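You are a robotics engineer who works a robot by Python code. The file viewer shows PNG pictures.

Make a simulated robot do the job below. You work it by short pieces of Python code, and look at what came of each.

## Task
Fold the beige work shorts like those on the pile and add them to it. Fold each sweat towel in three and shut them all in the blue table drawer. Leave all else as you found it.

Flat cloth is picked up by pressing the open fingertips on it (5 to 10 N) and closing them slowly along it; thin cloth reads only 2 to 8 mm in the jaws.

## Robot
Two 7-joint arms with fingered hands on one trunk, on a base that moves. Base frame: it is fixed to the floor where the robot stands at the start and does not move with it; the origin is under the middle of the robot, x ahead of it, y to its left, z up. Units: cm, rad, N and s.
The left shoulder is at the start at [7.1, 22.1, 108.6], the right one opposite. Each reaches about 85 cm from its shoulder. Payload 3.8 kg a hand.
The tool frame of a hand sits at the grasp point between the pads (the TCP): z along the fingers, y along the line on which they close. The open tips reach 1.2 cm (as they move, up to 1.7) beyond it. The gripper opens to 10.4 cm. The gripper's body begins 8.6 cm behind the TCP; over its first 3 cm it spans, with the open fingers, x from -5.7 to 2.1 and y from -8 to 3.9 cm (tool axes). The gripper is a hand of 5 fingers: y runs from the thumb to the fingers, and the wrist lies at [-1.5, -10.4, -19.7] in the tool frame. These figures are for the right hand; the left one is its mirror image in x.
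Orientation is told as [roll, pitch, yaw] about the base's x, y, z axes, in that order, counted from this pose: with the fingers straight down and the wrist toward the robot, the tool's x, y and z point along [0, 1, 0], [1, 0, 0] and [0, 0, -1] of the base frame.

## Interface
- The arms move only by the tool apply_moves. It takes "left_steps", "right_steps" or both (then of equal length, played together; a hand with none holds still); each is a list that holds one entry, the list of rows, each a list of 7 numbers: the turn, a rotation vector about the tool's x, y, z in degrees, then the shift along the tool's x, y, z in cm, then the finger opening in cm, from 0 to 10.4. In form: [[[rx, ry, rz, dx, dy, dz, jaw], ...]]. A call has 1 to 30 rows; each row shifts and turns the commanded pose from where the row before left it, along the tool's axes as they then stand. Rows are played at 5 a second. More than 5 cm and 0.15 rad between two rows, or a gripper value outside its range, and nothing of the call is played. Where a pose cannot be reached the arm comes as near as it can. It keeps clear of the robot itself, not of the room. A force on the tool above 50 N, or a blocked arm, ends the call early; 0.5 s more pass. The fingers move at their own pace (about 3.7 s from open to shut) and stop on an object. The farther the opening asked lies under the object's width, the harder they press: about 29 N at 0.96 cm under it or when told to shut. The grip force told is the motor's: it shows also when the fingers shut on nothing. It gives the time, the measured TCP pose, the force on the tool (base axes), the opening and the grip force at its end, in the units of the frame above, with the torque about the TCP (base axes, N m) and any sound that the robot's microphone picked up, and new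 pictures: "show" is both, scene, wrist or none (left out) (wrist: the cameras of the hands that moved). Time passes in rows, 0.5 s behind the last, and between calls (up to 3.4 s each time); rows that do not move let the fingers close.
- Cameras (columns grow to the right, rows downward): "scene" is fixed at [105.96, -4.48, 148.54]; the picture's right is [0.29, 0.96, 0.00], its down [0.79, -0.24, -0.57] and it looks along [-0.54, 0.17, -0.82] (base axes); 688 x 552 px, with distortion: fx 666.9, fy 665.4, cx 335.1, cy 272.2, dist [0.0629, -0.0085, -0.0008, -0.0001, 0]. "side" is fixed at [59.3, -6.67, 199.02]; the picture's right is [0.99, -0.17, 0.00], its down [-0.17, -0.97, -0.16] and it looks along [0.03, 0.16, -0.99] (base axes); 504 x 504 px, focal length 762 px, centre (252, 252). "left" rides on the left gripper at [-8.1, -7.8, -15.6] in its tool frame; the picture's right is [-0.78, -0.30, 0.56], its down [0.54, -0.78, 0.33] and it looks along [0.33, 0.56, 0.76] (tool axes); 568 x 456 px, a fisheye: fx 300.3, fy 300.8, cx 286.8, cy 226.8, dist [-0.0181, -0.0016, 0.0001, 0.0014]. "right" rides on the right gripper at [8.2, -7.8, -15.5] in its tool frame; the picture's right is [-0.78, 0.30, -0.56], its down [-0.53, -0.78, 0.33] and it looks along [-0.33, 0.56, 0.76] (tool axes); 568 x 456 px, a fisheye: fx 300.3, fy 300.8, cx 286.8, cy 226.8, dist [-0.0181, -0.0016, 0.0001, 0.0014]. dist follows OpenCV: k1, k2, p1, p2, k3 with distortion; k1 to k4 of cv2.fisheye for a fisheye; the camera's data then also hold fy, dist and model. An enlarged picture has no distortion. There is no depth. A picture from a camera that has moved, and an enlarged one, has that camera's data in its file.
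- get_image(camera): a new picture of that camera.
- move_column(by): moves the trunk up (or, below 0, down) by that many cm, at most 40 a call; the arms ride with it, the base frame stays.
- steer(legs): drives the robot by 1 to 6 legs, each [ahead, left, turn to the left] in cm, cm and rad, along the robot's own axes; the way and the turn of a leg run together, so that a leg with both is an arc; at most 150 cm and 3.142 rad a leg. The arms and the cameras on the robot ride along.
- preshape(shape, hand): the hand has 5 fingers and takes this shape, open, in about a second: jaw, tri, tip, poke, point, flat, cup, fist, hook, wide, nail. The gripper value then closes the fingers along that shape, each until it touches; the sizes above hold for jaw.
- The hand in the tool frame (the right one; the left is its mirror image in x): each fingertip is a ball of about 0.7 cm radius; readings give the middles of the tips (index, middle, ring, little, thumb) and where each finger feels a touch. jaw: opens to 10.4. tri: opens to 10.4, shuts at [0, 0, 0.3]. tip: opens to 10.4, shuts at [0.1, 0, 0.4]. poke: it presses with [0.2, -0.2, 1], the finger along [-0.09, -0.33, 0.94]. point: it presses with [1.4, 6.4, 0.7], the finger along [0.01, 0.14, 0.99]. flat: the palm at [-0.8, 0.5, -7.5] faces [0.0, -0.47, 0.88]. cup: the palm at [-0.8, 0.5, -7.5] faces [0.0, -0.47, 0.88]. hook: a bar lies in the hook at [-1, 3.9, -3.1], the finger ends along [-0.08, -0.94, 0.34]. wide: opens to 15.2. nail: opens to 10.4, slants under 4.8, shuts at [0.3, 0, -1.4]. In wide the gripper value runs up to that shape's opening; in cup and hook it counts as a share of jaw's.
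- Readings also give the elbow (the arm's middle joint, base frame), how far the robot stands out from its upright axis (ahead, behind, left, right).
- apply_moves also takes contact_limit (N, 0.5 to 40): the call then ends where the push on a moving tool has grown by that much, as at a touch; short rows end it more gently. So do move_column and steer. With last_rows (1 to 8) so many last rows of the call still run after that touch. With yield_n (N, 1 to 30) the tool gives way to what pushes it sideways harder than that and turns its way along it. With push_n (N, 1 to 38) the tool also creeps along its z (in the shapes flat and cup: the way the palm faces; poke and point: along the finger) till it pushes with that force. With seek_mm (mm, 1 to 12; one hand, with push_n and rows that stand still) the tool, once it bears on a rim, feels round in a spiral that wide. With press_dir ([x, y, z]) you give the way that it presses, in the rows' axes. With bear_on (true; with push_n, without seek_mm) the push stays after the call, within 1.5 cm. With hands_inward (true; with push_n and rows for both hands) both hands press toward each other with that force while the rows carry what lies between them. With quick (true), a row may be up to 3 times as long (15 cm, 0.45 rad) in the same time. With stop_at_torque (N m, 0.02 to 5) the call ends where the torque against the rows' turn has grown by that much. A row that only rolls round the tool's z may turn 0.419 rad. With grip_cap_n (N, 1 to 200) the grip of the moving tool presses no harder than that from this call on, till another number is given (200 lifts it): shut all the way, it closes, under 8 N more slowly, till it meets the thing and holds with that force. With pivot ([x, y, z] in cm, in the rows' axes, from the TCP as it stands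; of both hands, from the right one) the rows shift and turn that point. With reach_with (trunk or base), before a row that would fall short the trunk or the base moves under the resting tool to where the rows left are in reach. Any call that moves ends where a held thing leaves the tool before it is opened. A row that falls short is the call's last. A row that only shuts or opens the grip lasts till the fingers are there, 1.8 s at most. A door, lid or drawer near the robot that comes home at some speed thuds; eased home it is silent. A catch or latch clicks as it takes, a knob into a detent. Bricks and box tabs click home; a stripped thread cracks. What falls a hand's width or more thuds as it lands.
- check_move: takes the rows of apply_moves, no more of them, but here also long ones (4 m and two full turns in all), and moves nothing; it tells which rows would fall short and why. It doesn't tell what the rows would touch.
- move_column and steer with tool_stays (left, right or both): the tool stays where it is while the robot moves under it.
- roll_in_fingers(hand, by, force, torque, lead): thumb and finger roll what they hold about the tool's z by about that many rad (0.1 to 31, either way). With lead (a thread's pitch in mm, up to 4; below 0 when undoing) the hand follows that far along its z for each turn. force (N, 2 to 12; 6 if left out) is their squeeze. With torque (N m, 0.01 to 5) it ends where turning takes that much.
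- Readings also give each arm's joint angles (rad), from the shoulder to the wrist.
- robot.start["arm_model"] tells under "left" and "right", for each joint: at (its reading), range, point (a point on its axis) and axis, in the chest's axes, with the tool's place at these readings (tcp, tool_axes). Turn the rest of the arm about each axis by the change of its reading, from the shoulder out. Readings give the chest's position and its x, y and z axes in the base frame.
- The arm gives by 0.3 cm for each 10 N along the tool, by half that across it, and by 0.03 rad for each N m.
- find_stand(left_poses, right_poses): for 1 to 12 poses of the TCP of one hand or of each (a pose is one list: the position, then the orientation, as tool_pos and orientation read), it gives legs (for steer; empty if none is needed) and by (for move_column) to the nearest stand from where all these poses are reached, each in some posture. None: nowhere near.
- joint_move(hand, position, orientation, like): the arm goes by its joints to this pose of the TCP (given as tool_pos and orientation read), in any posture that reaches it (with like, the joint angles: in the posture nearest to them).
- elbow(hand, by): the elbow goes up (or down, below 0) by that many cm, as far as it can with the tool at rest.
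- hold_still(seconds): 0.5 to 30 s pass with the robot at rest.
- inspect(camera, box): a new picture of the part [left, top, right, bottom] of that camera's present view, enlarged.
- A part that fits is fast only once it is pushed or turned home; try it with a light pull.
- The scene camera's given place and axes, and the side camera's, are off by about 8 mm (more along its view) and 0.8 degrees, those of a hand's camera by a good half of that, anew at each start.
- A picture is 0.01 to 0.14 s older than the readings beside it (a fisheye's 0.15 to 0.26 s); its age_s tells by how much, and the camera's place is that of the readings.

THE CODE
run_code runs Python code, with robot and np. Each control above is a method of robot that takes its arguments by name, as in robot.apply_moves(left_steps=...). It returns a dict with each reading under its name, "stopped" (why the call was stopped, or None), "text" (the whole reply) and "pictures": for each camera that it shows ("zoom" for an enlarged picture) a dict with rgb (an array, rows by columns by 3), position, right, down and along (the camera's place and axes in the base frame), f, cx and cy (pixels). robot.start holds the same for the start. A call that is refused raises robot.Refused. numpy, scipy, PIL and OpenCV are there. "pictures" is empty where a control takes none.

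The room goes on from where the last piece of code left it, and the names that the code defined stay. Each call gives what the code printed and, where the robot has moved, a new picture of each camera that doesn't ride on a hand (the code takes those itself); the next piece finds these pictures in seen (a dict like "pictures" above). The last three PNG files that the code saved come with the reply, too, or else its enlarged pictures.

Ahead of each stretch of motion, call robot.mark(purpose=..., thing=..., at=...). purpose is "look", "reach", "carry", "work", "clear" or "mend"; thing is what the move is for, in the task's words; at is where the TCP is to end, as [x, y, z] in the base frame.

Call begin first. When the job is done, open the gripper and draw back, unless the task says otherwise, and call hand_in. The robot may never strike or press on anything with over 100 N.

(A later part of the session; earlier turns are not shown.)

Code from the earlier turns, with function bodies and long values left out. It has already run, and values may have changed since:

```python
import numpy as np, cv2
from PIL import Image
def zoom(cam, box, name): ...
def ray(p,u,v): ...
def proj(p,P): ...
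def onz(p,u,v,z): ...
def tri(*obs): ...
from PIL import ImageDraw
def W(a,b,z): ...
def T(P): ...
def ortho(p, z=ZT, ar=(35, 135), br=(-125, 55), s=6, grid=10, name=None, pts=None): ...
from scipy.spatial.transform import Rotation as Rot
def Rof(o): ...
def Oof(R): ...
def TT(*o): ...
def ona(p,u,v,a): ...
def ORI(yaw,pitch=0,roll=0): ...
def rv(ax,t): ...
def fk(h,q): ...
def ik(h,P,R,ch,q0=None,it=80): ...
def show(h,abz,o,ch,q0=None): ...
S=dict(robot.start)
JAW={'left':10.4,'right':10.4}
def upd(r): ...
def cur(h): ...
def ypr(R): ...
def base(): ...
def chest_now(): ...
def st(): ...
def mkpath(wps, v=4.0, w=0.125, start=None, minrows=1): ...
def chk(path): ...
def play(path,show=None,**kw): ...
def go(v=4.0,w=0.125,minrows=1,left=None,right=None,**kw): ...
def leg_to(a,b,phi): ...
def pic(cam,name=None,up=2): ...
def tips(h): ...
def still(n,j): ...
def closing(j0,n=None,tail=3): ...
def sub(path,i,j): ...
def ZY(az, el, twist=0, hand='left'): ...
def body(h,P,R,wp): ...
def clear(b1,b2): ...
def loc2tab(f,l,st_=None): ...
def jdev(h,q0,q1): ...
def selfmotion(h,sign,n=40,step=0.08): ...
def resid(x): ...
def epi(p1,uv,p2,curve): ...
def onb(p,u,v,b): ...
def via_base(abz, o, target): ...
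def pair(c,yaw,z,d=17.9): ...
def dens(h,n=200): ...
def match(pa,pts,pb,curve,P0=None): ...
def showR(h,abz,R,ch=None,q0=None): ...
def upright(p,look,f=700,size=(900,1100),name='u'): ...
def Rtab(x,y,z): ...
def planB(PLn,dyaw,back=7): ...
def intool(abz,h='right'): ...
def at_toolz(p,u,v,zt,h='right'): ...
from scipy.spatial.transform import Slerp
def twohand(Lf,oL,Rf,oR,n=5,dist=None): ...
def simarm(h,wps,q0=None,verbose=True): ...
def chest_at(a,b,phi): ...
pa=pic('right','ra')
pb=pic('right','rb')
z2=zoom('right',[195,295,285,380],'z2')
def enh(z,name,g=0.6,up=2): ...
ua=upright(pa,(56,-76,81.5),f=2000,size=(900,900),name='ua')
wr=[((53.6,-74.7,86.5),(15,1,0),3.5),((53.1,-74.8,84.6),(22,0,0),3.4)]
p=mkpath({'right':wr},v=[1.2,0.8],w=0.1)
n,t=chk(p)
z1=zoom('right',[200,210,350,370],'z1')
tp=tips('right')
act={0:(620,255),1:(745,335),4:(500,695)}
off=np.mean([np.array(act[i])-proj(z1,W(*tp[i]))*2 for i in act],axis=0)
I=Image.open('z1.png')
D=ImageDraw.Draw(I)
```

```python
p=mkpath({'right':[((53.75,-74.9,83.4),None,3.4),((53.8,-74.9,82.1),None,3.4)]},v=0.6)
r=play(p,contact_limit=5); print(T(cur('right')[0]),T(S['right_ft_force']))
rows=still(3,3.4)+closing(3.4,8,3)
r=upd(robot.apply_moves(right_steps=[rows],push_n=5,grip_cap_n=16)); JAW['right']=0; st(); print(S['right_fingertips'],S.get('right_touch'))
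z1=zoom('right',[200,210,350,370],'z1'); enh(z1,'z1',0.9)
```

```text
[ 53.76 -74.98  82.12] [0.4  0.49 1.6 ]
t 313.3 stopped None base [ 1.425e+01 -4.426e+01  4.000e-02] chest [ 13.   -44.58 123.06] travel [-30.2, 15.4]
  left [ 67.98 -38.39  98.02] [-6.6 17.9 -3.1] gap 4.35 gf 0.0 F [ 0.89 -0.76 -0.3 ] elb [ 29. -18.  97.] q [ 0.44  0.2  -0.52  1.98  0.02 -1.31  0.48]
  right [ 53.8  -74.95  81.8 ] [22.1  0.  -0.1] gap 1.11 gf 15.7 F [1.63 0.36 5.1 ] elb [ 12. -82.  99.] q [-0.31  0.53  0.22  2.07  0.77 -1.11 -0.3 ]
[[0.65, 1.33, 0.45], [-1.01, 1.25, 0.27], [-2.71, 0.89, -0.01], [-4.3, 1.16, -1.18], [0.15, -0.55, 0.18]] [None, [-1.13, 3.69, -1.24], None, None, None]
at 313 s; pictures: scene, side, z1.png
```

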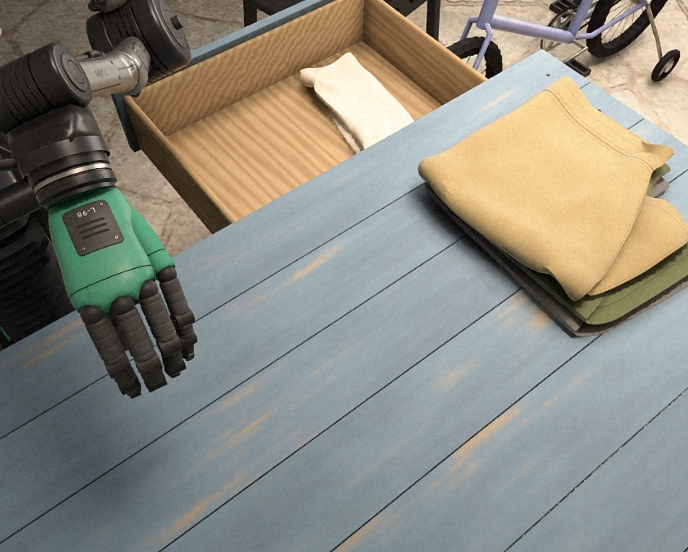

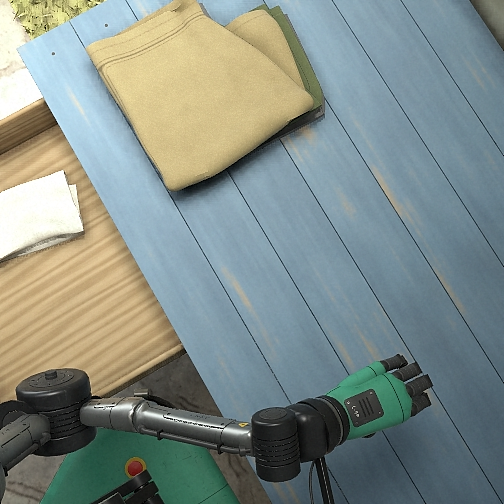

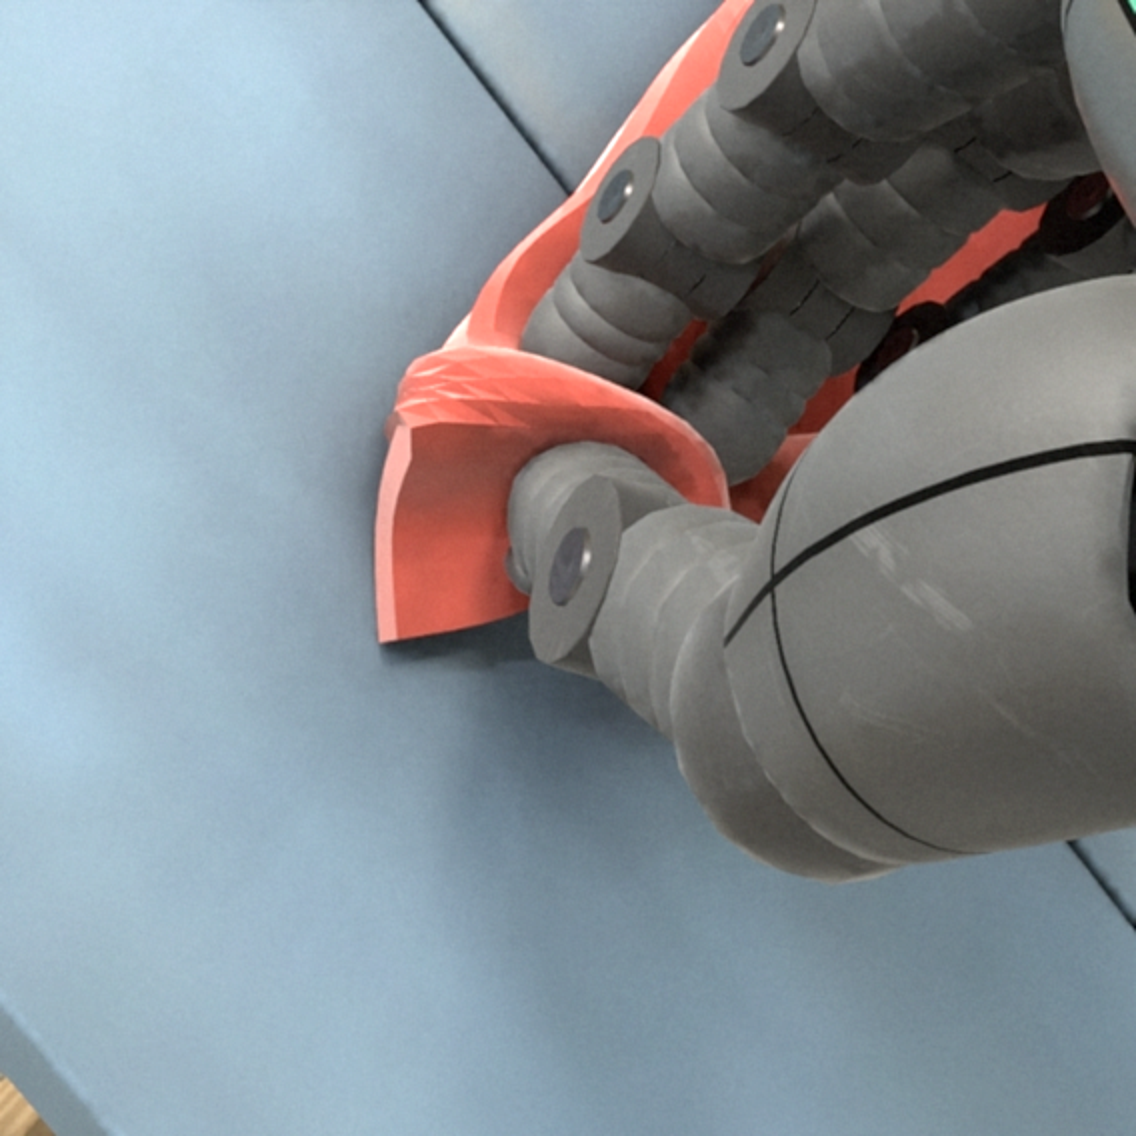

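```python
def Lc(f,l,z):
    A_=loc2tab(f,l); return (A_[0],A_[1],z)
hd=np.degrees(base()[2])
A1=Lc(66,-5,136); Lp=Lc(54,16,116)
RLp=ZY(hd-40,-5,0,'left'); Rm=Slerp([0,1],Rot.from_matrix([cur('left')[1],RLp]))
wr=[((56,-74.5,92),(18,5,0),0),((63,-70,108),(10,20,0),0),((72,-59,126),(6,40,0),0),(A1,(hd+5,52,0),0)]
wl=[((68,-35,103),Rm(0.25).as_matrix(),4.4),((68,-31,110),Rm(0.6).as_matrix(),4.2),((67.7,-27,115),Rm(0.9).as_matrix(),4),(Lp,RLp,4)]
p=mkpath({'right':wr,'left':wl},v=[1.6,2.6,2.8,2.4],w=0.11); n,t=chk(p); print(n,t[:60]); simarm('right',wr); simarm('left',wl)
if t.startswith('every'):
    robot.mark(purpose='carry',thing='red sweat towel',at=W(*A1).tolist())
    r=play(p); st(); pr=pic('right','right'); pl=pic('left','left')
```

```text
30 every row is in reach
left fingertips at the last pose, as n
right [ 56.  -74.5  92. ] err 0.00 [-0.21  0.57  0.31  2.24  0.79 -1.28 -0.13] elbow [ 14.4 -83.2  98.9] wrist [ 44.9 -79.7 110.7]
right [ 63 -70 108] err 0.00 [ 0.23  0.61  0.15  2.32  0.64 -1.43  0.22] elbow [ 25.1 -83.5 100. ] wrist [ 47.  -74.4 123. ]
right [ 72 -59 126] err 0.02 [ 0.92  0.45 -0.32  2.1   0.28 -1.46  0.46] elbow [ 40.1 -77.6 107.4] wrist [ 51.6 -62.6 134.4]
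right [ 80.4 -46.8 136. ] err 0.00 [ 1.28  0.14 -0.55  1.62  0.02 -1.21  0.55] elbow [ 45.9 -68.3 115. ] wrist [ 58.8 -51.  139.9]
left [ 68 -35 103] err 0.00 [ 0.32  0.19 -0.31  2.12  0.11 -1.2   0.65] elbow [ 26.2 -17.4  95.7] wrist [ 50.4 -28.2 115.1]
left [ 68 -31 110] err 0.01 [ 0.21  0.04 -0.09  2.25  0.15 -1.07  0.91] elbow [ 23.4 -21.2  94.4] wrist [ 47.8 -23.6 116.3]
left [ 67.7 -27.  115. ] err 0.01 [ 0.16 -0.16  0.03  2.32  0.11 -0.97  1.13] elbow [ 22.1 -26.8  94.4] wrist [ 46.  -21.9 116.6]
left [ 67.6 -26.3 116. ] err 0.00 [ 0.14 -0.26  0.05  2.33  0.07 -0.91  1.21] elbow [ 21.6 -29.5  94.9] wrist [ 45.6 -22.4 116.2]
t 323.4 stopped None base [ 1.425e+01 -4.426e+01  4.000e-02] chest [ 13.   -44.64 123.15] travel [-30.2, 15.4]
  left [ 67.62 -26.37 116.01] [ 52.1  -0.  -85. ] gap 4.16 gf 0.2 F [ 0.66 -1.1  -0.2 ] elb [ 22. -15.  95.] q [ 0.15  0.25 -0.11  2.33 -0.04 -0.9   1.8 ]
  right [ 80.6  -46.81 135.59] [ 6.8 51.8  0.3] gap 0.84 gf 15.7 F [ 0.62 -0.34 -0.6 ] elb [ 46. -70. 116.] q [ 1.31  0.2  -0.62  1.62  0.06 -1.2   0.63]
at 324 s; pictures: scene, side, right.png, left.png
```

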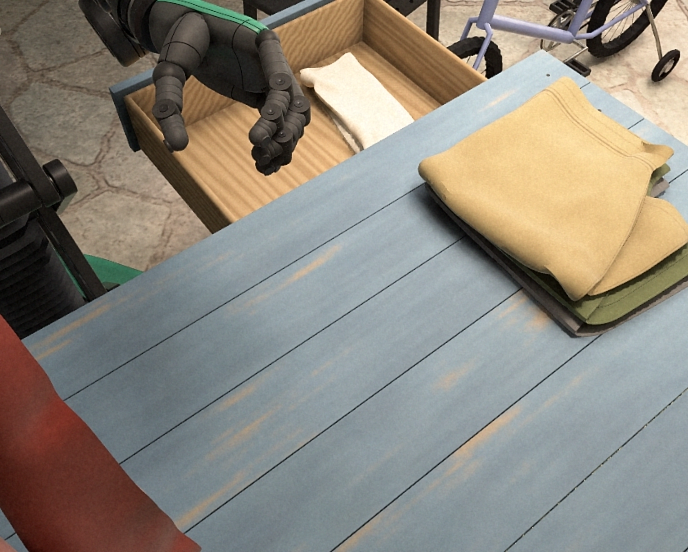

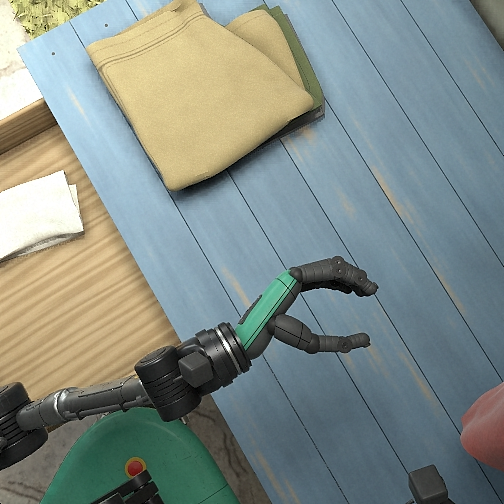

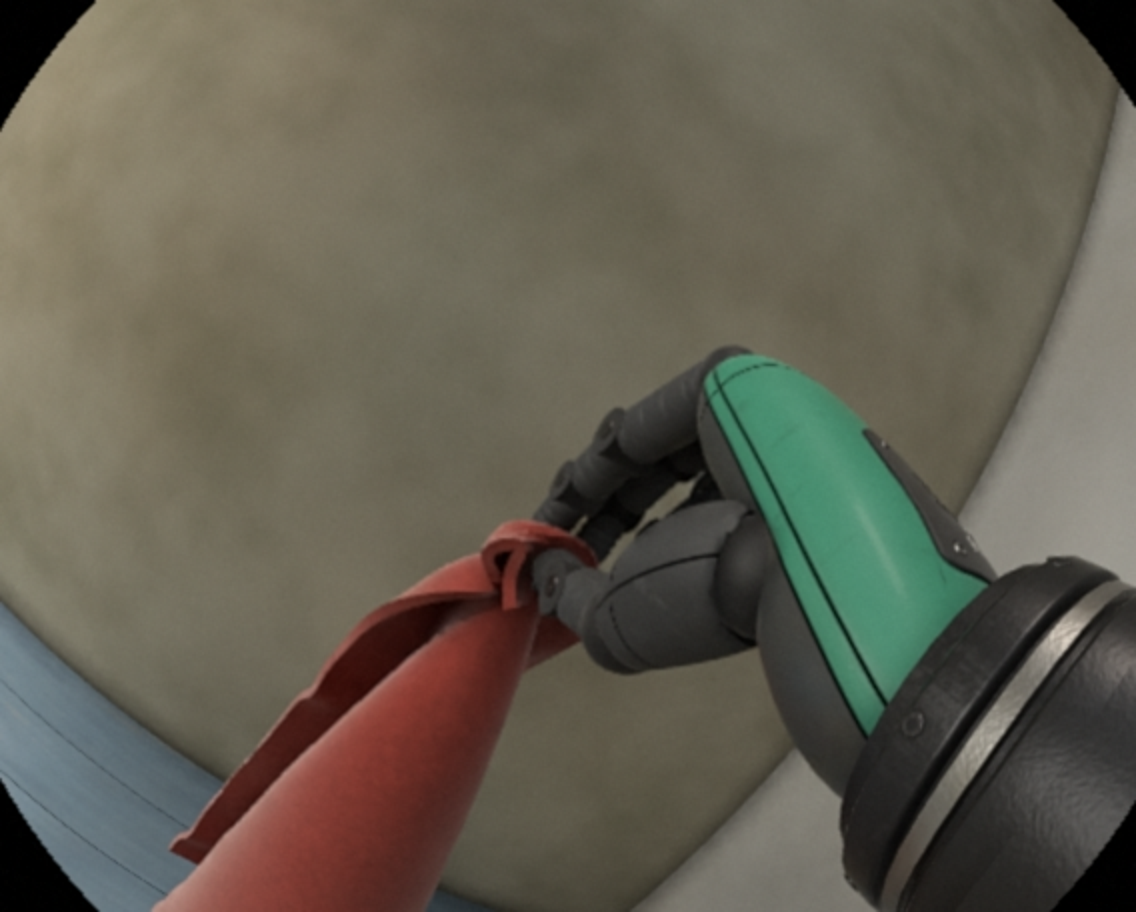

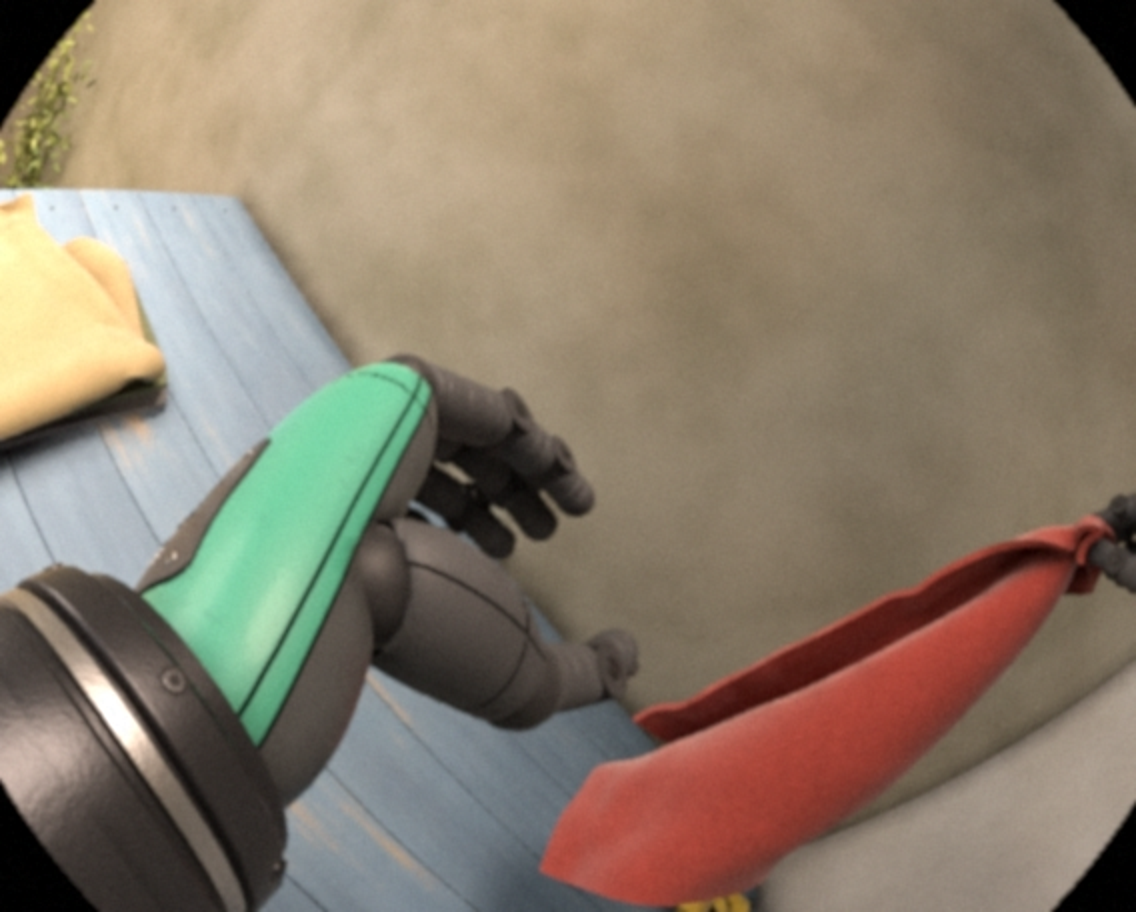

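```python
X,e=TT((pr,170/2,850/2),(pl,636/2,720/2)); print(X,e,np.linalg.norm(X-T(cur('right')[0])))
tgt=(20.5,-45,0.28)
r=upd(robot.steer(legs=[leg_to(*tgt)])); upd(robot.hold_still(seconds=0.8)); st(); pr=pic('right','right'); pl=pic('left','left')
```

```text
[ 85.94 -40.64 102.7 ] [1.83, 1.83] 33.887115545587534
t 330.0 stopped None base [ 20.58 -45.7    0.28] chest [ 19.25 -45.64 123.16] travel [-30.3, 15.4]
  left [ 67.89 -14.78 116.03] [ 66.  -0. -85.] gap 4.16 gf 0.0 F [ 0.52 -0.62 -0.5 ] elb [ 20. -15.  95.] q [ 0.15  0.24 -0.11  2.33 -0.04 -0.9   1.8 ]
  right [ 85.35 -31.5  135.64] [21.2 51.7 -0.3] gap 0.84 gf 16.0 F [ 0.37 -0.45 -0.8 ] elb [ 57. -62. 116.] q [ 1.31  0.2  -0.62  1.62  0.06 -1.2   0.62]
at 331 s; pictures: scene, side, right.png, left.png
```

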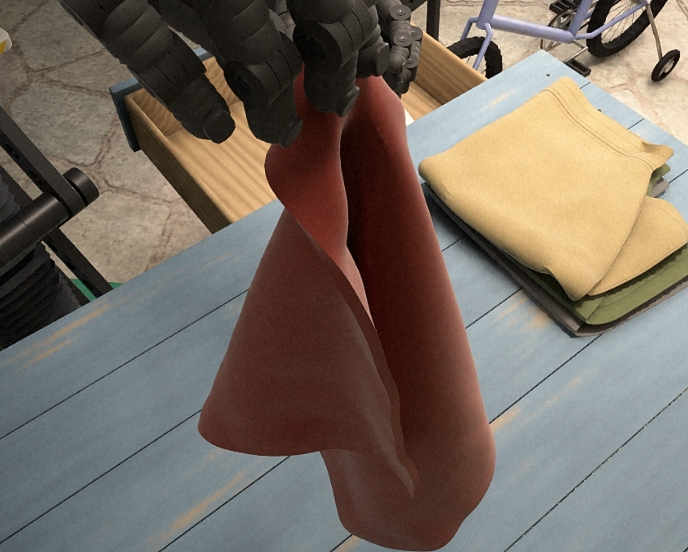

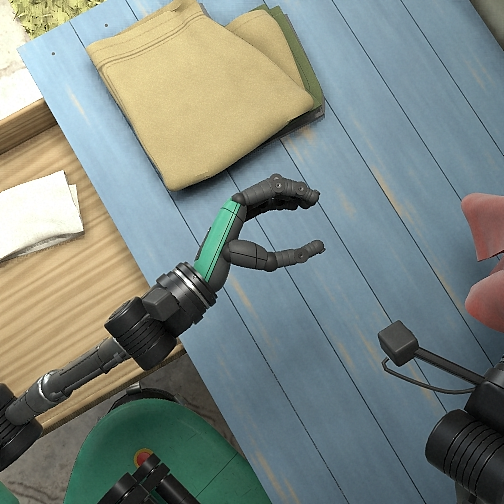

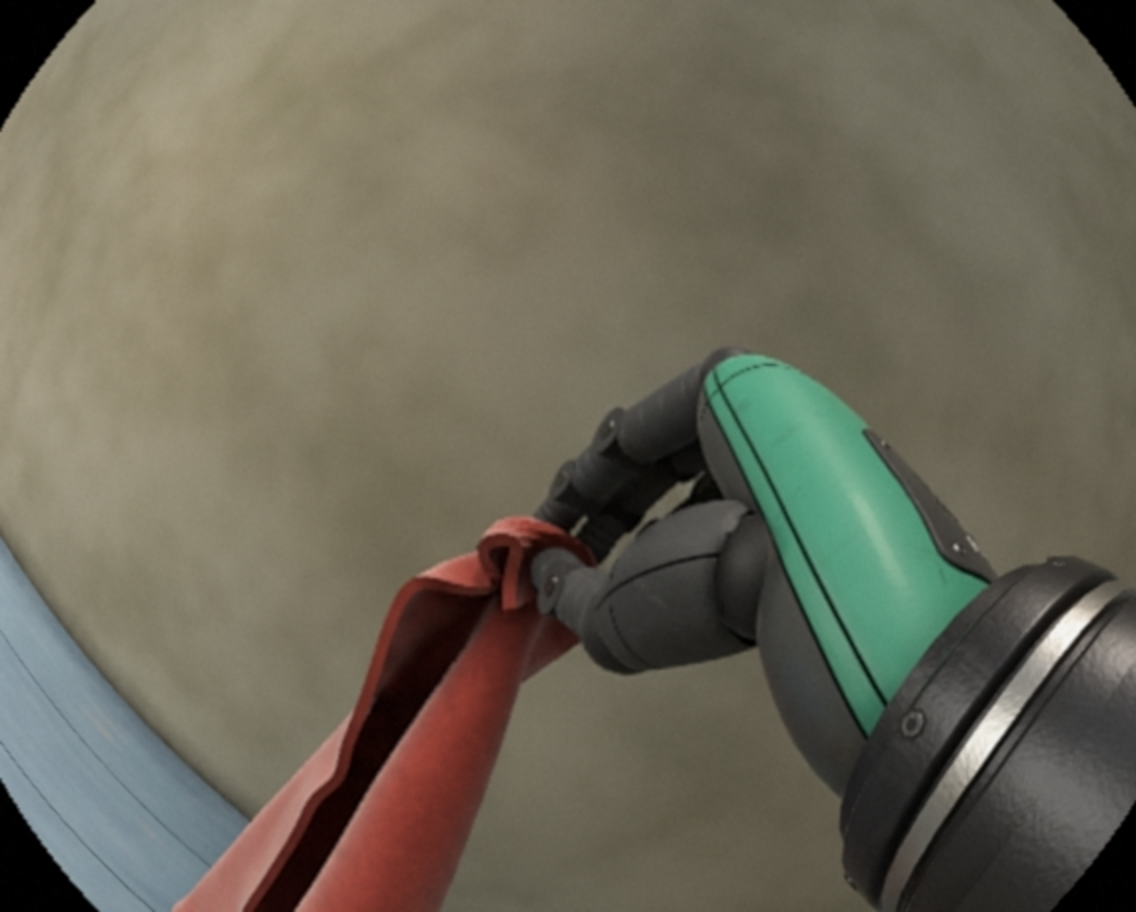

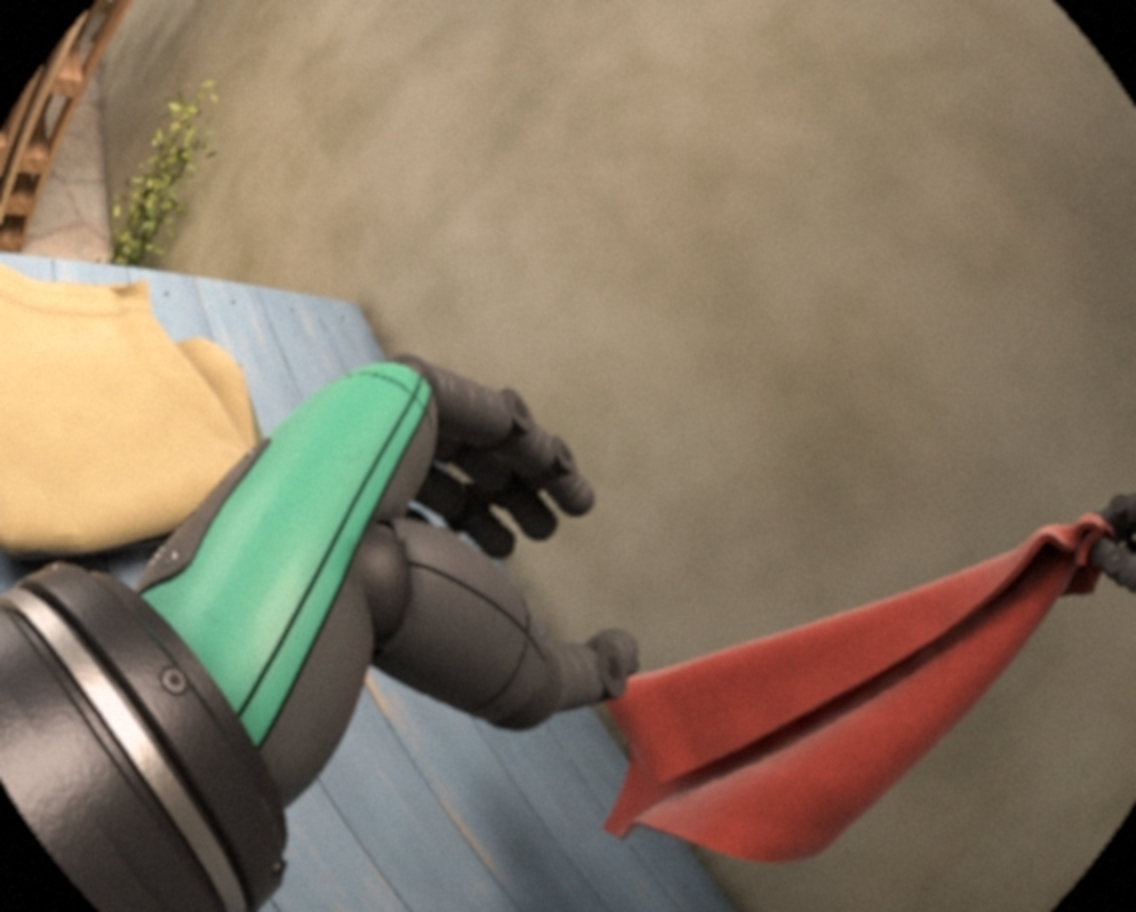

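```python
pl=pic('left'); sc=pic('scene','scene'); z1=zoom('left',[270,300,450,456],'z1'); enh(z1,'z1',0.8)
A_=T(cur('right')[0]); ul=upright(pl,(86,-30,112),f=900,name='ul'); enh(ul,'ul',0.8,1)
o,dv=ray(sc,414,497)
for s_ in (28,32,36,40,44): X=T(o+dv*s_); print(X,np.linalg.norm(X-A_).round(1),proj(pl,o+dv*s_)*2)
```

```text
[ 93.66 -33.83 121.78] 16.3 [933.39243986 658.09361884]
[ 93.06 -32.82 117.96] 19.3 [883.15954396 676.61485166]
[ 92.46 -31.8  114.13] 22.7 [831.61519408 693.76659035]
[ 91.87 -30.79 110.31] 26.2 [779.60842003 709.27591804]
[ 91.27 -29.77 106.49] 29.8 [728.00892984 722.96410087]
at 335 s; pictures: scene.png, z1.png, ul.png
```

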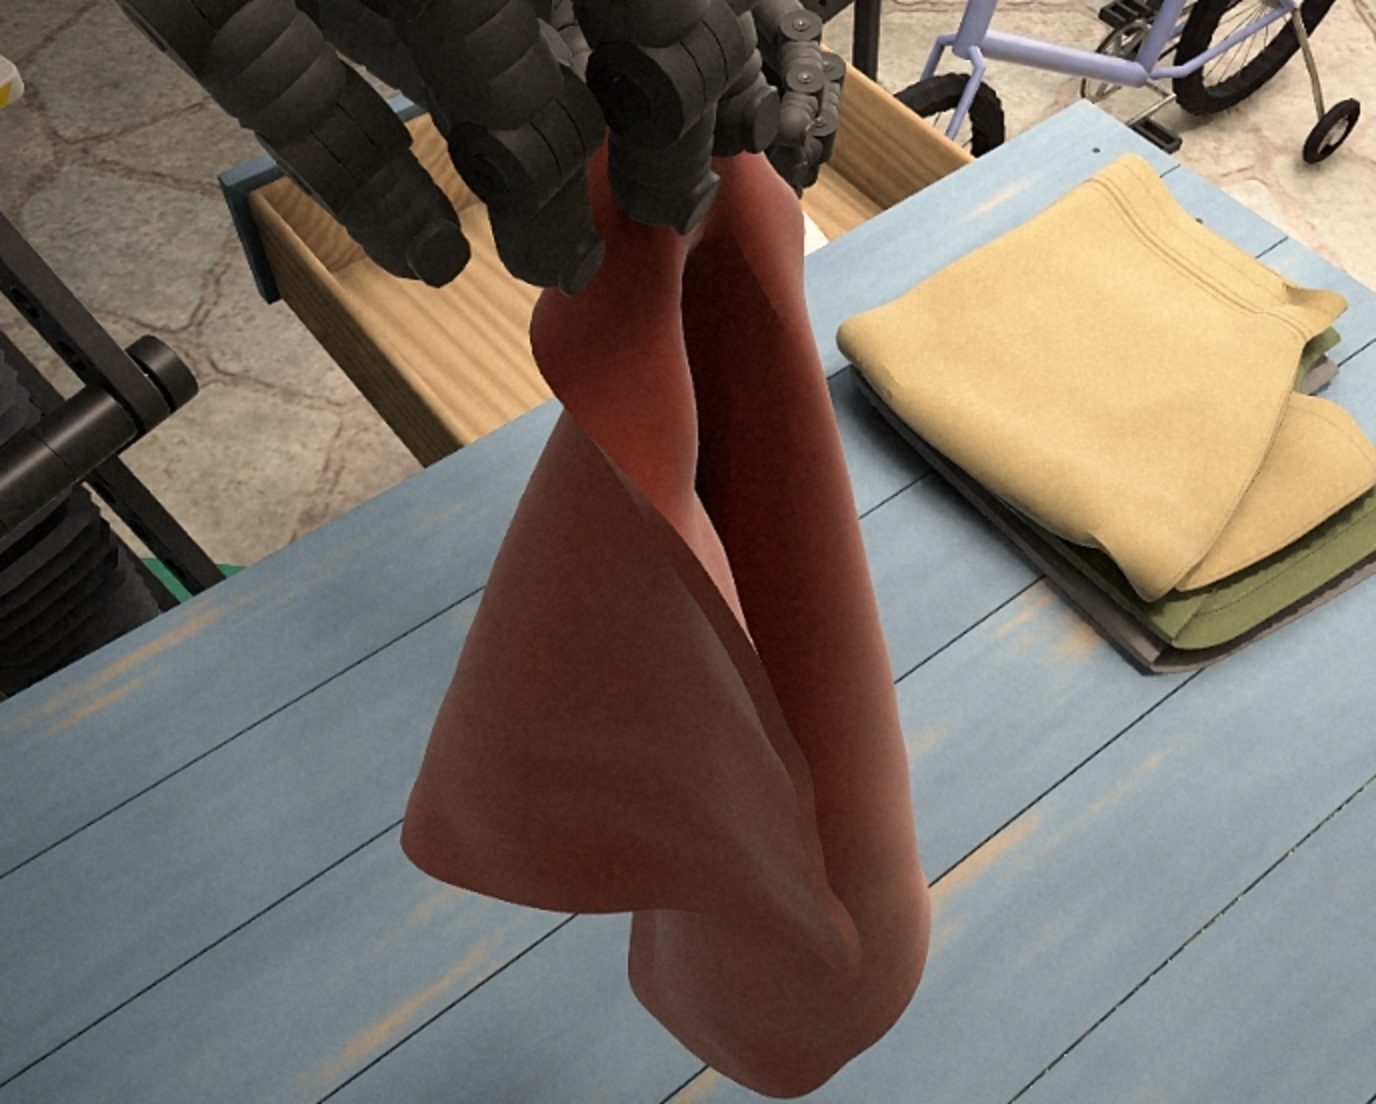

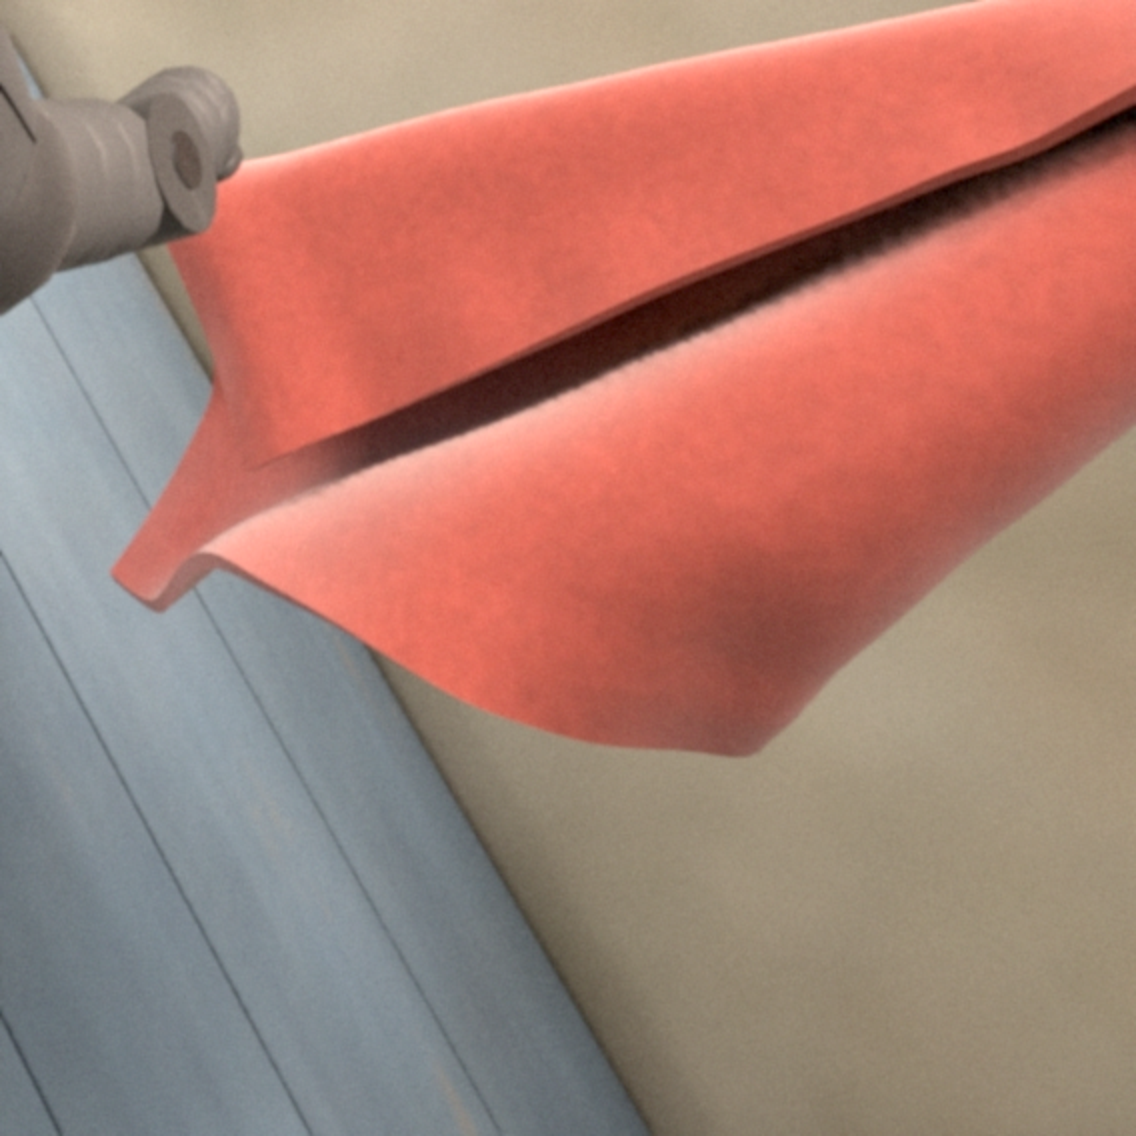

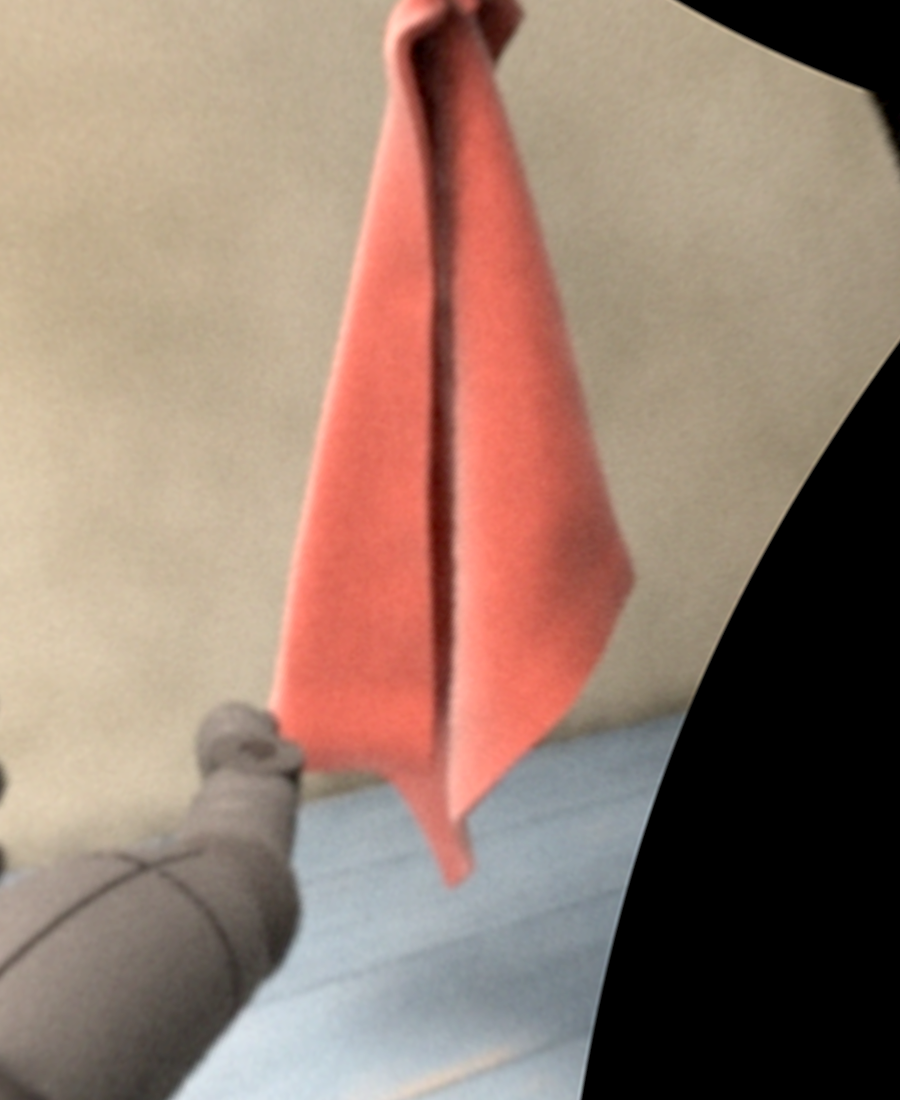

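```python
ps=pic('side'); z5=zoom('side',[404,170,504,350],'z5'); zs=zoom('scene',[300,400,520,552],'zs'); enh(zs,'zs',0.8,1)
for nm,uv in (('C',(250,470)),('D',(113,575)),('flute',(210,553)),('D2',(160,610)),('farflute',(170,240))):
    o,dv=ray(z1,uv[0]/2,uv[1]/2)
    print(nm)
    for s_ in (38,41,44,47,50): X=o+dv*s_; print('  ',T(X),np.linalg.norm(T(X)-A_).round(1),'scene',(proj(sc,X)*2).round(),'side',proj(ps,X).round())
```

```text
C
   [ 80.57 -27.5  104.33] 31.9 scene [675. 735.] side [443. 273.]
   [ 82.89 -28.42 102.66] 33.2 scene [694. 815.] side [459. 272.]
   [ 85.21 -29.34 100.99] 34.7 scene [712. 895.] side [474. 271.]
   [ 87.52 -30.26  99.32] 36.4 scene [731. 976.] side [489. 270.]
   [ 89.84 -31.18  97.65] 38.3 scene [ 750. 1057.] side [504. 269.]
D
   [ 77.98 -27.49 101.13] 35.5 scene [635. 724.] side [420. 286.]
   [ 80.1  -28.41  99.21] 36.9 scene [649. 797.] side [434. 286.]
   [ 82.21 -29.33  97.29] 38.5 scene [663. 869.] side [448. 286.]
   [ 84.32 -30.25  95.37] 40.3 scene [677. 941.] side [461. 285.]
   [ 86.43 -31.17  93.44] 42.2 scene [ 691. 1012.] side [473. 285.]
flute
   [ 79.23 -28.36 103.04] 33.3 scene [635. 737.] side [435. 285.]
   [ 81.44 -29.34 101.26] 34.7 scene [650. 815.] side [451. 285.]
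   [ 83.65 -30.33  99.49] 36.2 scene [665. 893.] side [465. 285.]
   [ 85.86 -31.32  97.72] 37.9 scene [680. 970.] side [480. 284.]
   [ 88.07 -32.3   95.95] 39.8 scene [ 694. 1048.] side [493. 284.]
D2
   [ 78.08 -28.62 101.82] 34.7 scene [612. 734.] side [426. 293.]
   [ 80.2  -29.63  99.95] 36.1 scene [625. 809.] side [441. 293.]
   [ 82.32 -30.64  98.08] 37.7 scene [638. 884.] side [455. 293.]
   [ 84.44 -31.65  96.21] 39.4 scene [650. 958.] side [469. 293.]
   [ 86.56 -32.66  94.34] 41.3 scene [ 663. 1032.] side [482. 293.]
farflute
   [ 82.32 -22.11 104.55] 32.6 scene [818. 687.] side [432. 229.]
   [ 84.78 -22.6  102.9 ] 33.9 scene [848. 761.] side [448. 225.]
   [ 87.23 -23.1  101.25] 35.5 scene [877. 836.] side [462. 222.]
   [ 89.69 -23.59  99.59] 37.2 scene [907. 911.] side [476. 219.]
   [ 92.14 -24.08  97.94] 39.0 scene [937. 986.] side [490. 215.]
at 339 s; pictures: z5.png, zs.png
```

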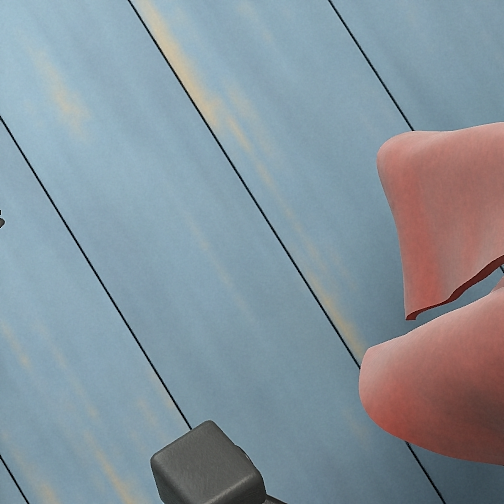

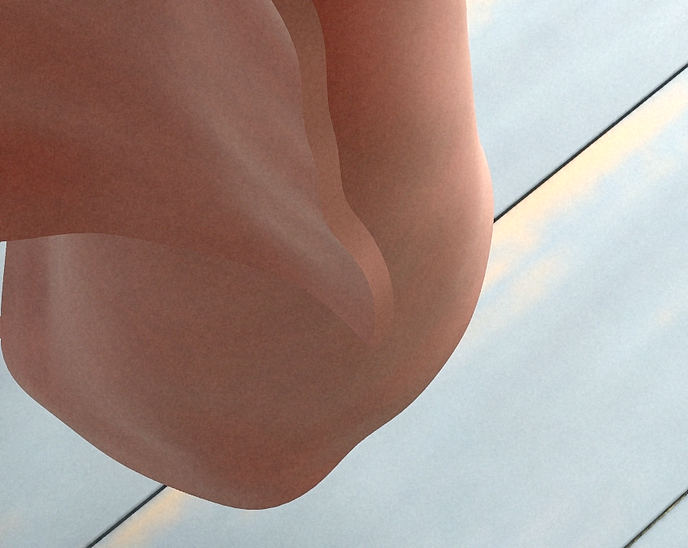

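```python
C_,e=TT((z5,410,318),(z1,250/2,470/2)); print('C',C_,e,np.linalg.norm(C_-A_))
print('left flute',TT((z5,380,150),(z1,170/2,240/2)))
print('near flute',TT((z5,366,352),(z1,210/2,553/2)))
print('right flute',TT((sc,402/2,850/2),(z1,752/2,755/2)))
for u in [(790,1097),(700,1060),(632,980),(860,1050),(925,950)]:
    print(u,[TT((sc,u[0]/2,u[1]/2),(z1,v[0]/2,v[1]/2)) for v in [(113,575),(160,610),(215,385)]])
```

```text
C [ 84.08 -29.75 101.47] [0.81, 0.81] 34.23834546236134
left flute (array([ 86.74, -23.06, 101.56]), [0.06, 0.06])
near flute (array([ 81.66, -30.2 , 100.75]), [0.7, 0.7])
right flute (array([ 81.7 , -37.76, 111.37]), [0.5, 0.5])
(790, 1097) [(array([ 90.2 , -31.03,  90.93]), [1.64, 1.64]), (array([ 90.04, -31.85,  92.51]), [2.25, 2.25]), (array([ 91.91, -29.86,  96.33]), [0.82, 0.82])]
(700, 1060) [(array([ 87.86, -31.79,  92.15]), [0.0, 0.0]), (array([ 87.82, -32.56,  93.53]), [0.62, 0.62]), (array([ 89.58, -30.58,  97.56]), [2.21, 2.21])]
(632, 980) [(array([ 84.69, -31.52,  94.59]), [1.03, 1.03]), (array([ 84.75, -32.27,  95.76]), [0.42, 0.42]), (array([ 86.51, -30.42,  99.57]), [3.0, 3.0])]
(860, 1050) [(array([ 89.9 , -29.27,  92.29]), [3.2, 3.2]), (array([ 89.74, -30.11,  93.87]), [3.74, 3.74]), (array([ 91.76, -28.29,  97.08]), [0.66, 0.66])]
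(925, 950) [(array([ 88.1 , -26.84,  95.29]), [4.8, 4.8]), (array([ 87.97, -27.69,  96.75]), [5.26, 5.26]), (array([ 90.14, -26.12,  99.19]), [2.31, 2.31])]
at 339 s; pictures: none, as the robot has not moved
```

```python
B_=np.array([92.4,-31.8,114.1]); 
def rotz(v,deg): return Rot.from_euler('z',np.radians(deg)).apply(v)
An=np.array([66,-33,136.]); dy=92
Bn=An+rotz(B_-A_,dy); azB=40+dy-180
RB=ZY(azB,-10,0,'left'); zB=np.array([np.cos(np.radians(azB)),np.sin(np.radians(azB)),0])
pre=Bn-8*zB+[0,0,3.5]; print(Bn,azB,pre)
wr=[((77,-32,136),(21+dy*0.45,52,0),0),(tuple(An),(21+dy,50,0),0)]
wl=[((62,-14,117),ZY(-36,-8,0,'left'),4),(tuple(pre),RB,4)]
p=mkpath({'right':wr,'left':wl},v=1.5,w=0.08); n,t=chk(p); print(n,t[:60]); simarm('right',wr); simarm('left',wl)
```

```text
[ 66.0537758  -25.94382482 114.46      ] -48 [ 60.70073095 -19.99866622 117.96      ]
21 every row is in reach
left fingertips at the last pose, as n
right [ 77 -32 136] err 0.02 [ 1.22  0.45 -0.45  1.73  1.11 -0.94  0.04] elbow [ 56.9 -69.9 114.5] wrist [ 68.1 -52.2 139.9]
right [ 66. -33. 136.] err 0.00 [ 1.31  0.31 -0.37  1.37  2.04 -1.41 -0.66] elbow [ 57.8 -65.9 116.7] wrist [ 75.9 -52.5 140.7]
left [ 62 -14 117] err 0.01 [-0.01  0.56  0.13  2.46  0.49 -0.85  1.71] elbow [13.9 -7.6 98.3] wrist [ 39.9 -10.8 118.3]
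left [ 60.7 -20.  118. ] err 0.87 [ 0.06  0.72  0.06  2.46  0.73 -0.81  1.67] elbow [ 14.6  -3.8 101.1] wrist [ 40.6 -11.6 119.8]
at 342 s; pictures: scene, side
```

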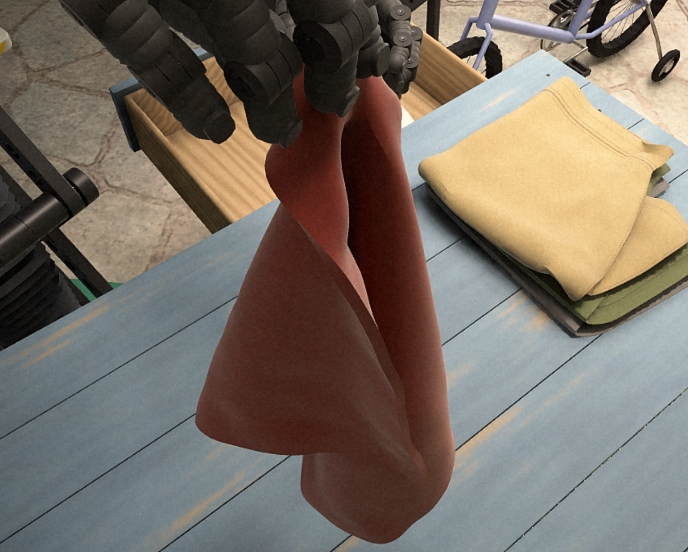

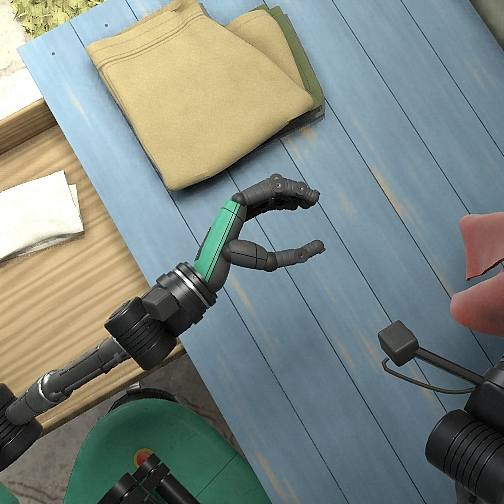

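```python
An=np.array([70,-36.5,134.]); dy=88
Bn=An+rotz(B_-A_,dy); azB=40+dy-180
RB=ZY(azB,-10,0,'left'); zB=np.array([np.cos(np.radians(azB)),np.sin(np.radians(azB)),0])
pre=Bn-8*zB+[0,0,3.5]; print(Bn,azB,pre)
wr=[((79,-34,135),(21+dy*0.45,52,0),0),(tuple(An),(21+dy,50,0),0)]
wl=[((66,-17,116),ZY(-38,-8,0,'left'),4),(tuple(pre),RB,4)]
p=mkpath({'right':wr,'left':wl},v=1.3,w=0.065); n,t=chk(p); print(n,t[:60]); simarm('right',wr); simarm('left',wl)
if t.startswith('every'):
    robot.mark(purpose='reach',thing='red sweat towel',at=W(*Bn).tolist())
    r=play(p); upd(robot.hold_still(seconds=1.5)); st(); pr=pic('right','right'); pl=pic('left','left')
```

```text
[ 70.5458587  -29.46476452 112.46      ] -52 [ 65.6205669  -23.16067849 115.96      ]
24 every row is in reach
left fingertips at the last pose, as n
right [ 79 -34 135] err 0.01 [ 1.2   0.5  -0.45  1.72  1.14 -0.91  0.  ] elbow [ 56.6 -71.4 114.2] wrist [ 69.5 -53.9 138.9]
right [ 70.  -36.5 134. ] err 0.02 [ 1.29  0.4  -0.36  1.32  2.07 -1.43 -0.73] elbow [ 57.5 -68.6 116.3] wrist [ 78.5 -56.7 138.7]
left [ 66 -17 116] err 0.00 [ 0.14  0.47 -0.05  2.36  0.39 -0.86  1.69] elbow [18.2 -9.3 97.2] wrist [ 44.  -13.1 117.3]
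left [ 65.6 -23.2 116. ] err 0.00 [ 0.23  0.58 -0.15  2.33  0.64 -0.82  1.59] elbow [19.4 -6.4 99.1] wrist [ 45.3 -14.1 117.9]
t 349.0 stopped None base [ 20.58 -45.7    0.28] chest [ 19.26 -45.64 123.18] travel [-30.3, 15.4]
  left [ 65.65 -23.14 115.88] [ 38.3   0.2 -80. ] gap 4.16 gf 0.1 F [ 0.91 -0.12 -0.7 ] elb [19. -7. 99.] q [ 0.22  0.56 -0.15  2.33  0.63 -0.83  1.57]
  right [ 70.12 -36.4  133.96] [1.09e+02 4.98e+01 1.00e-01] gap 0.84 gf 15.5 F [ 0.98  0.06 -0.8 ] elb [ 58. -67. 116.] q [ 1.27  0.32 -0.26  1.31  1.96 -1.49 -0.7 ]
at 350 s; pictures: scene, side, right.png, left.png
```

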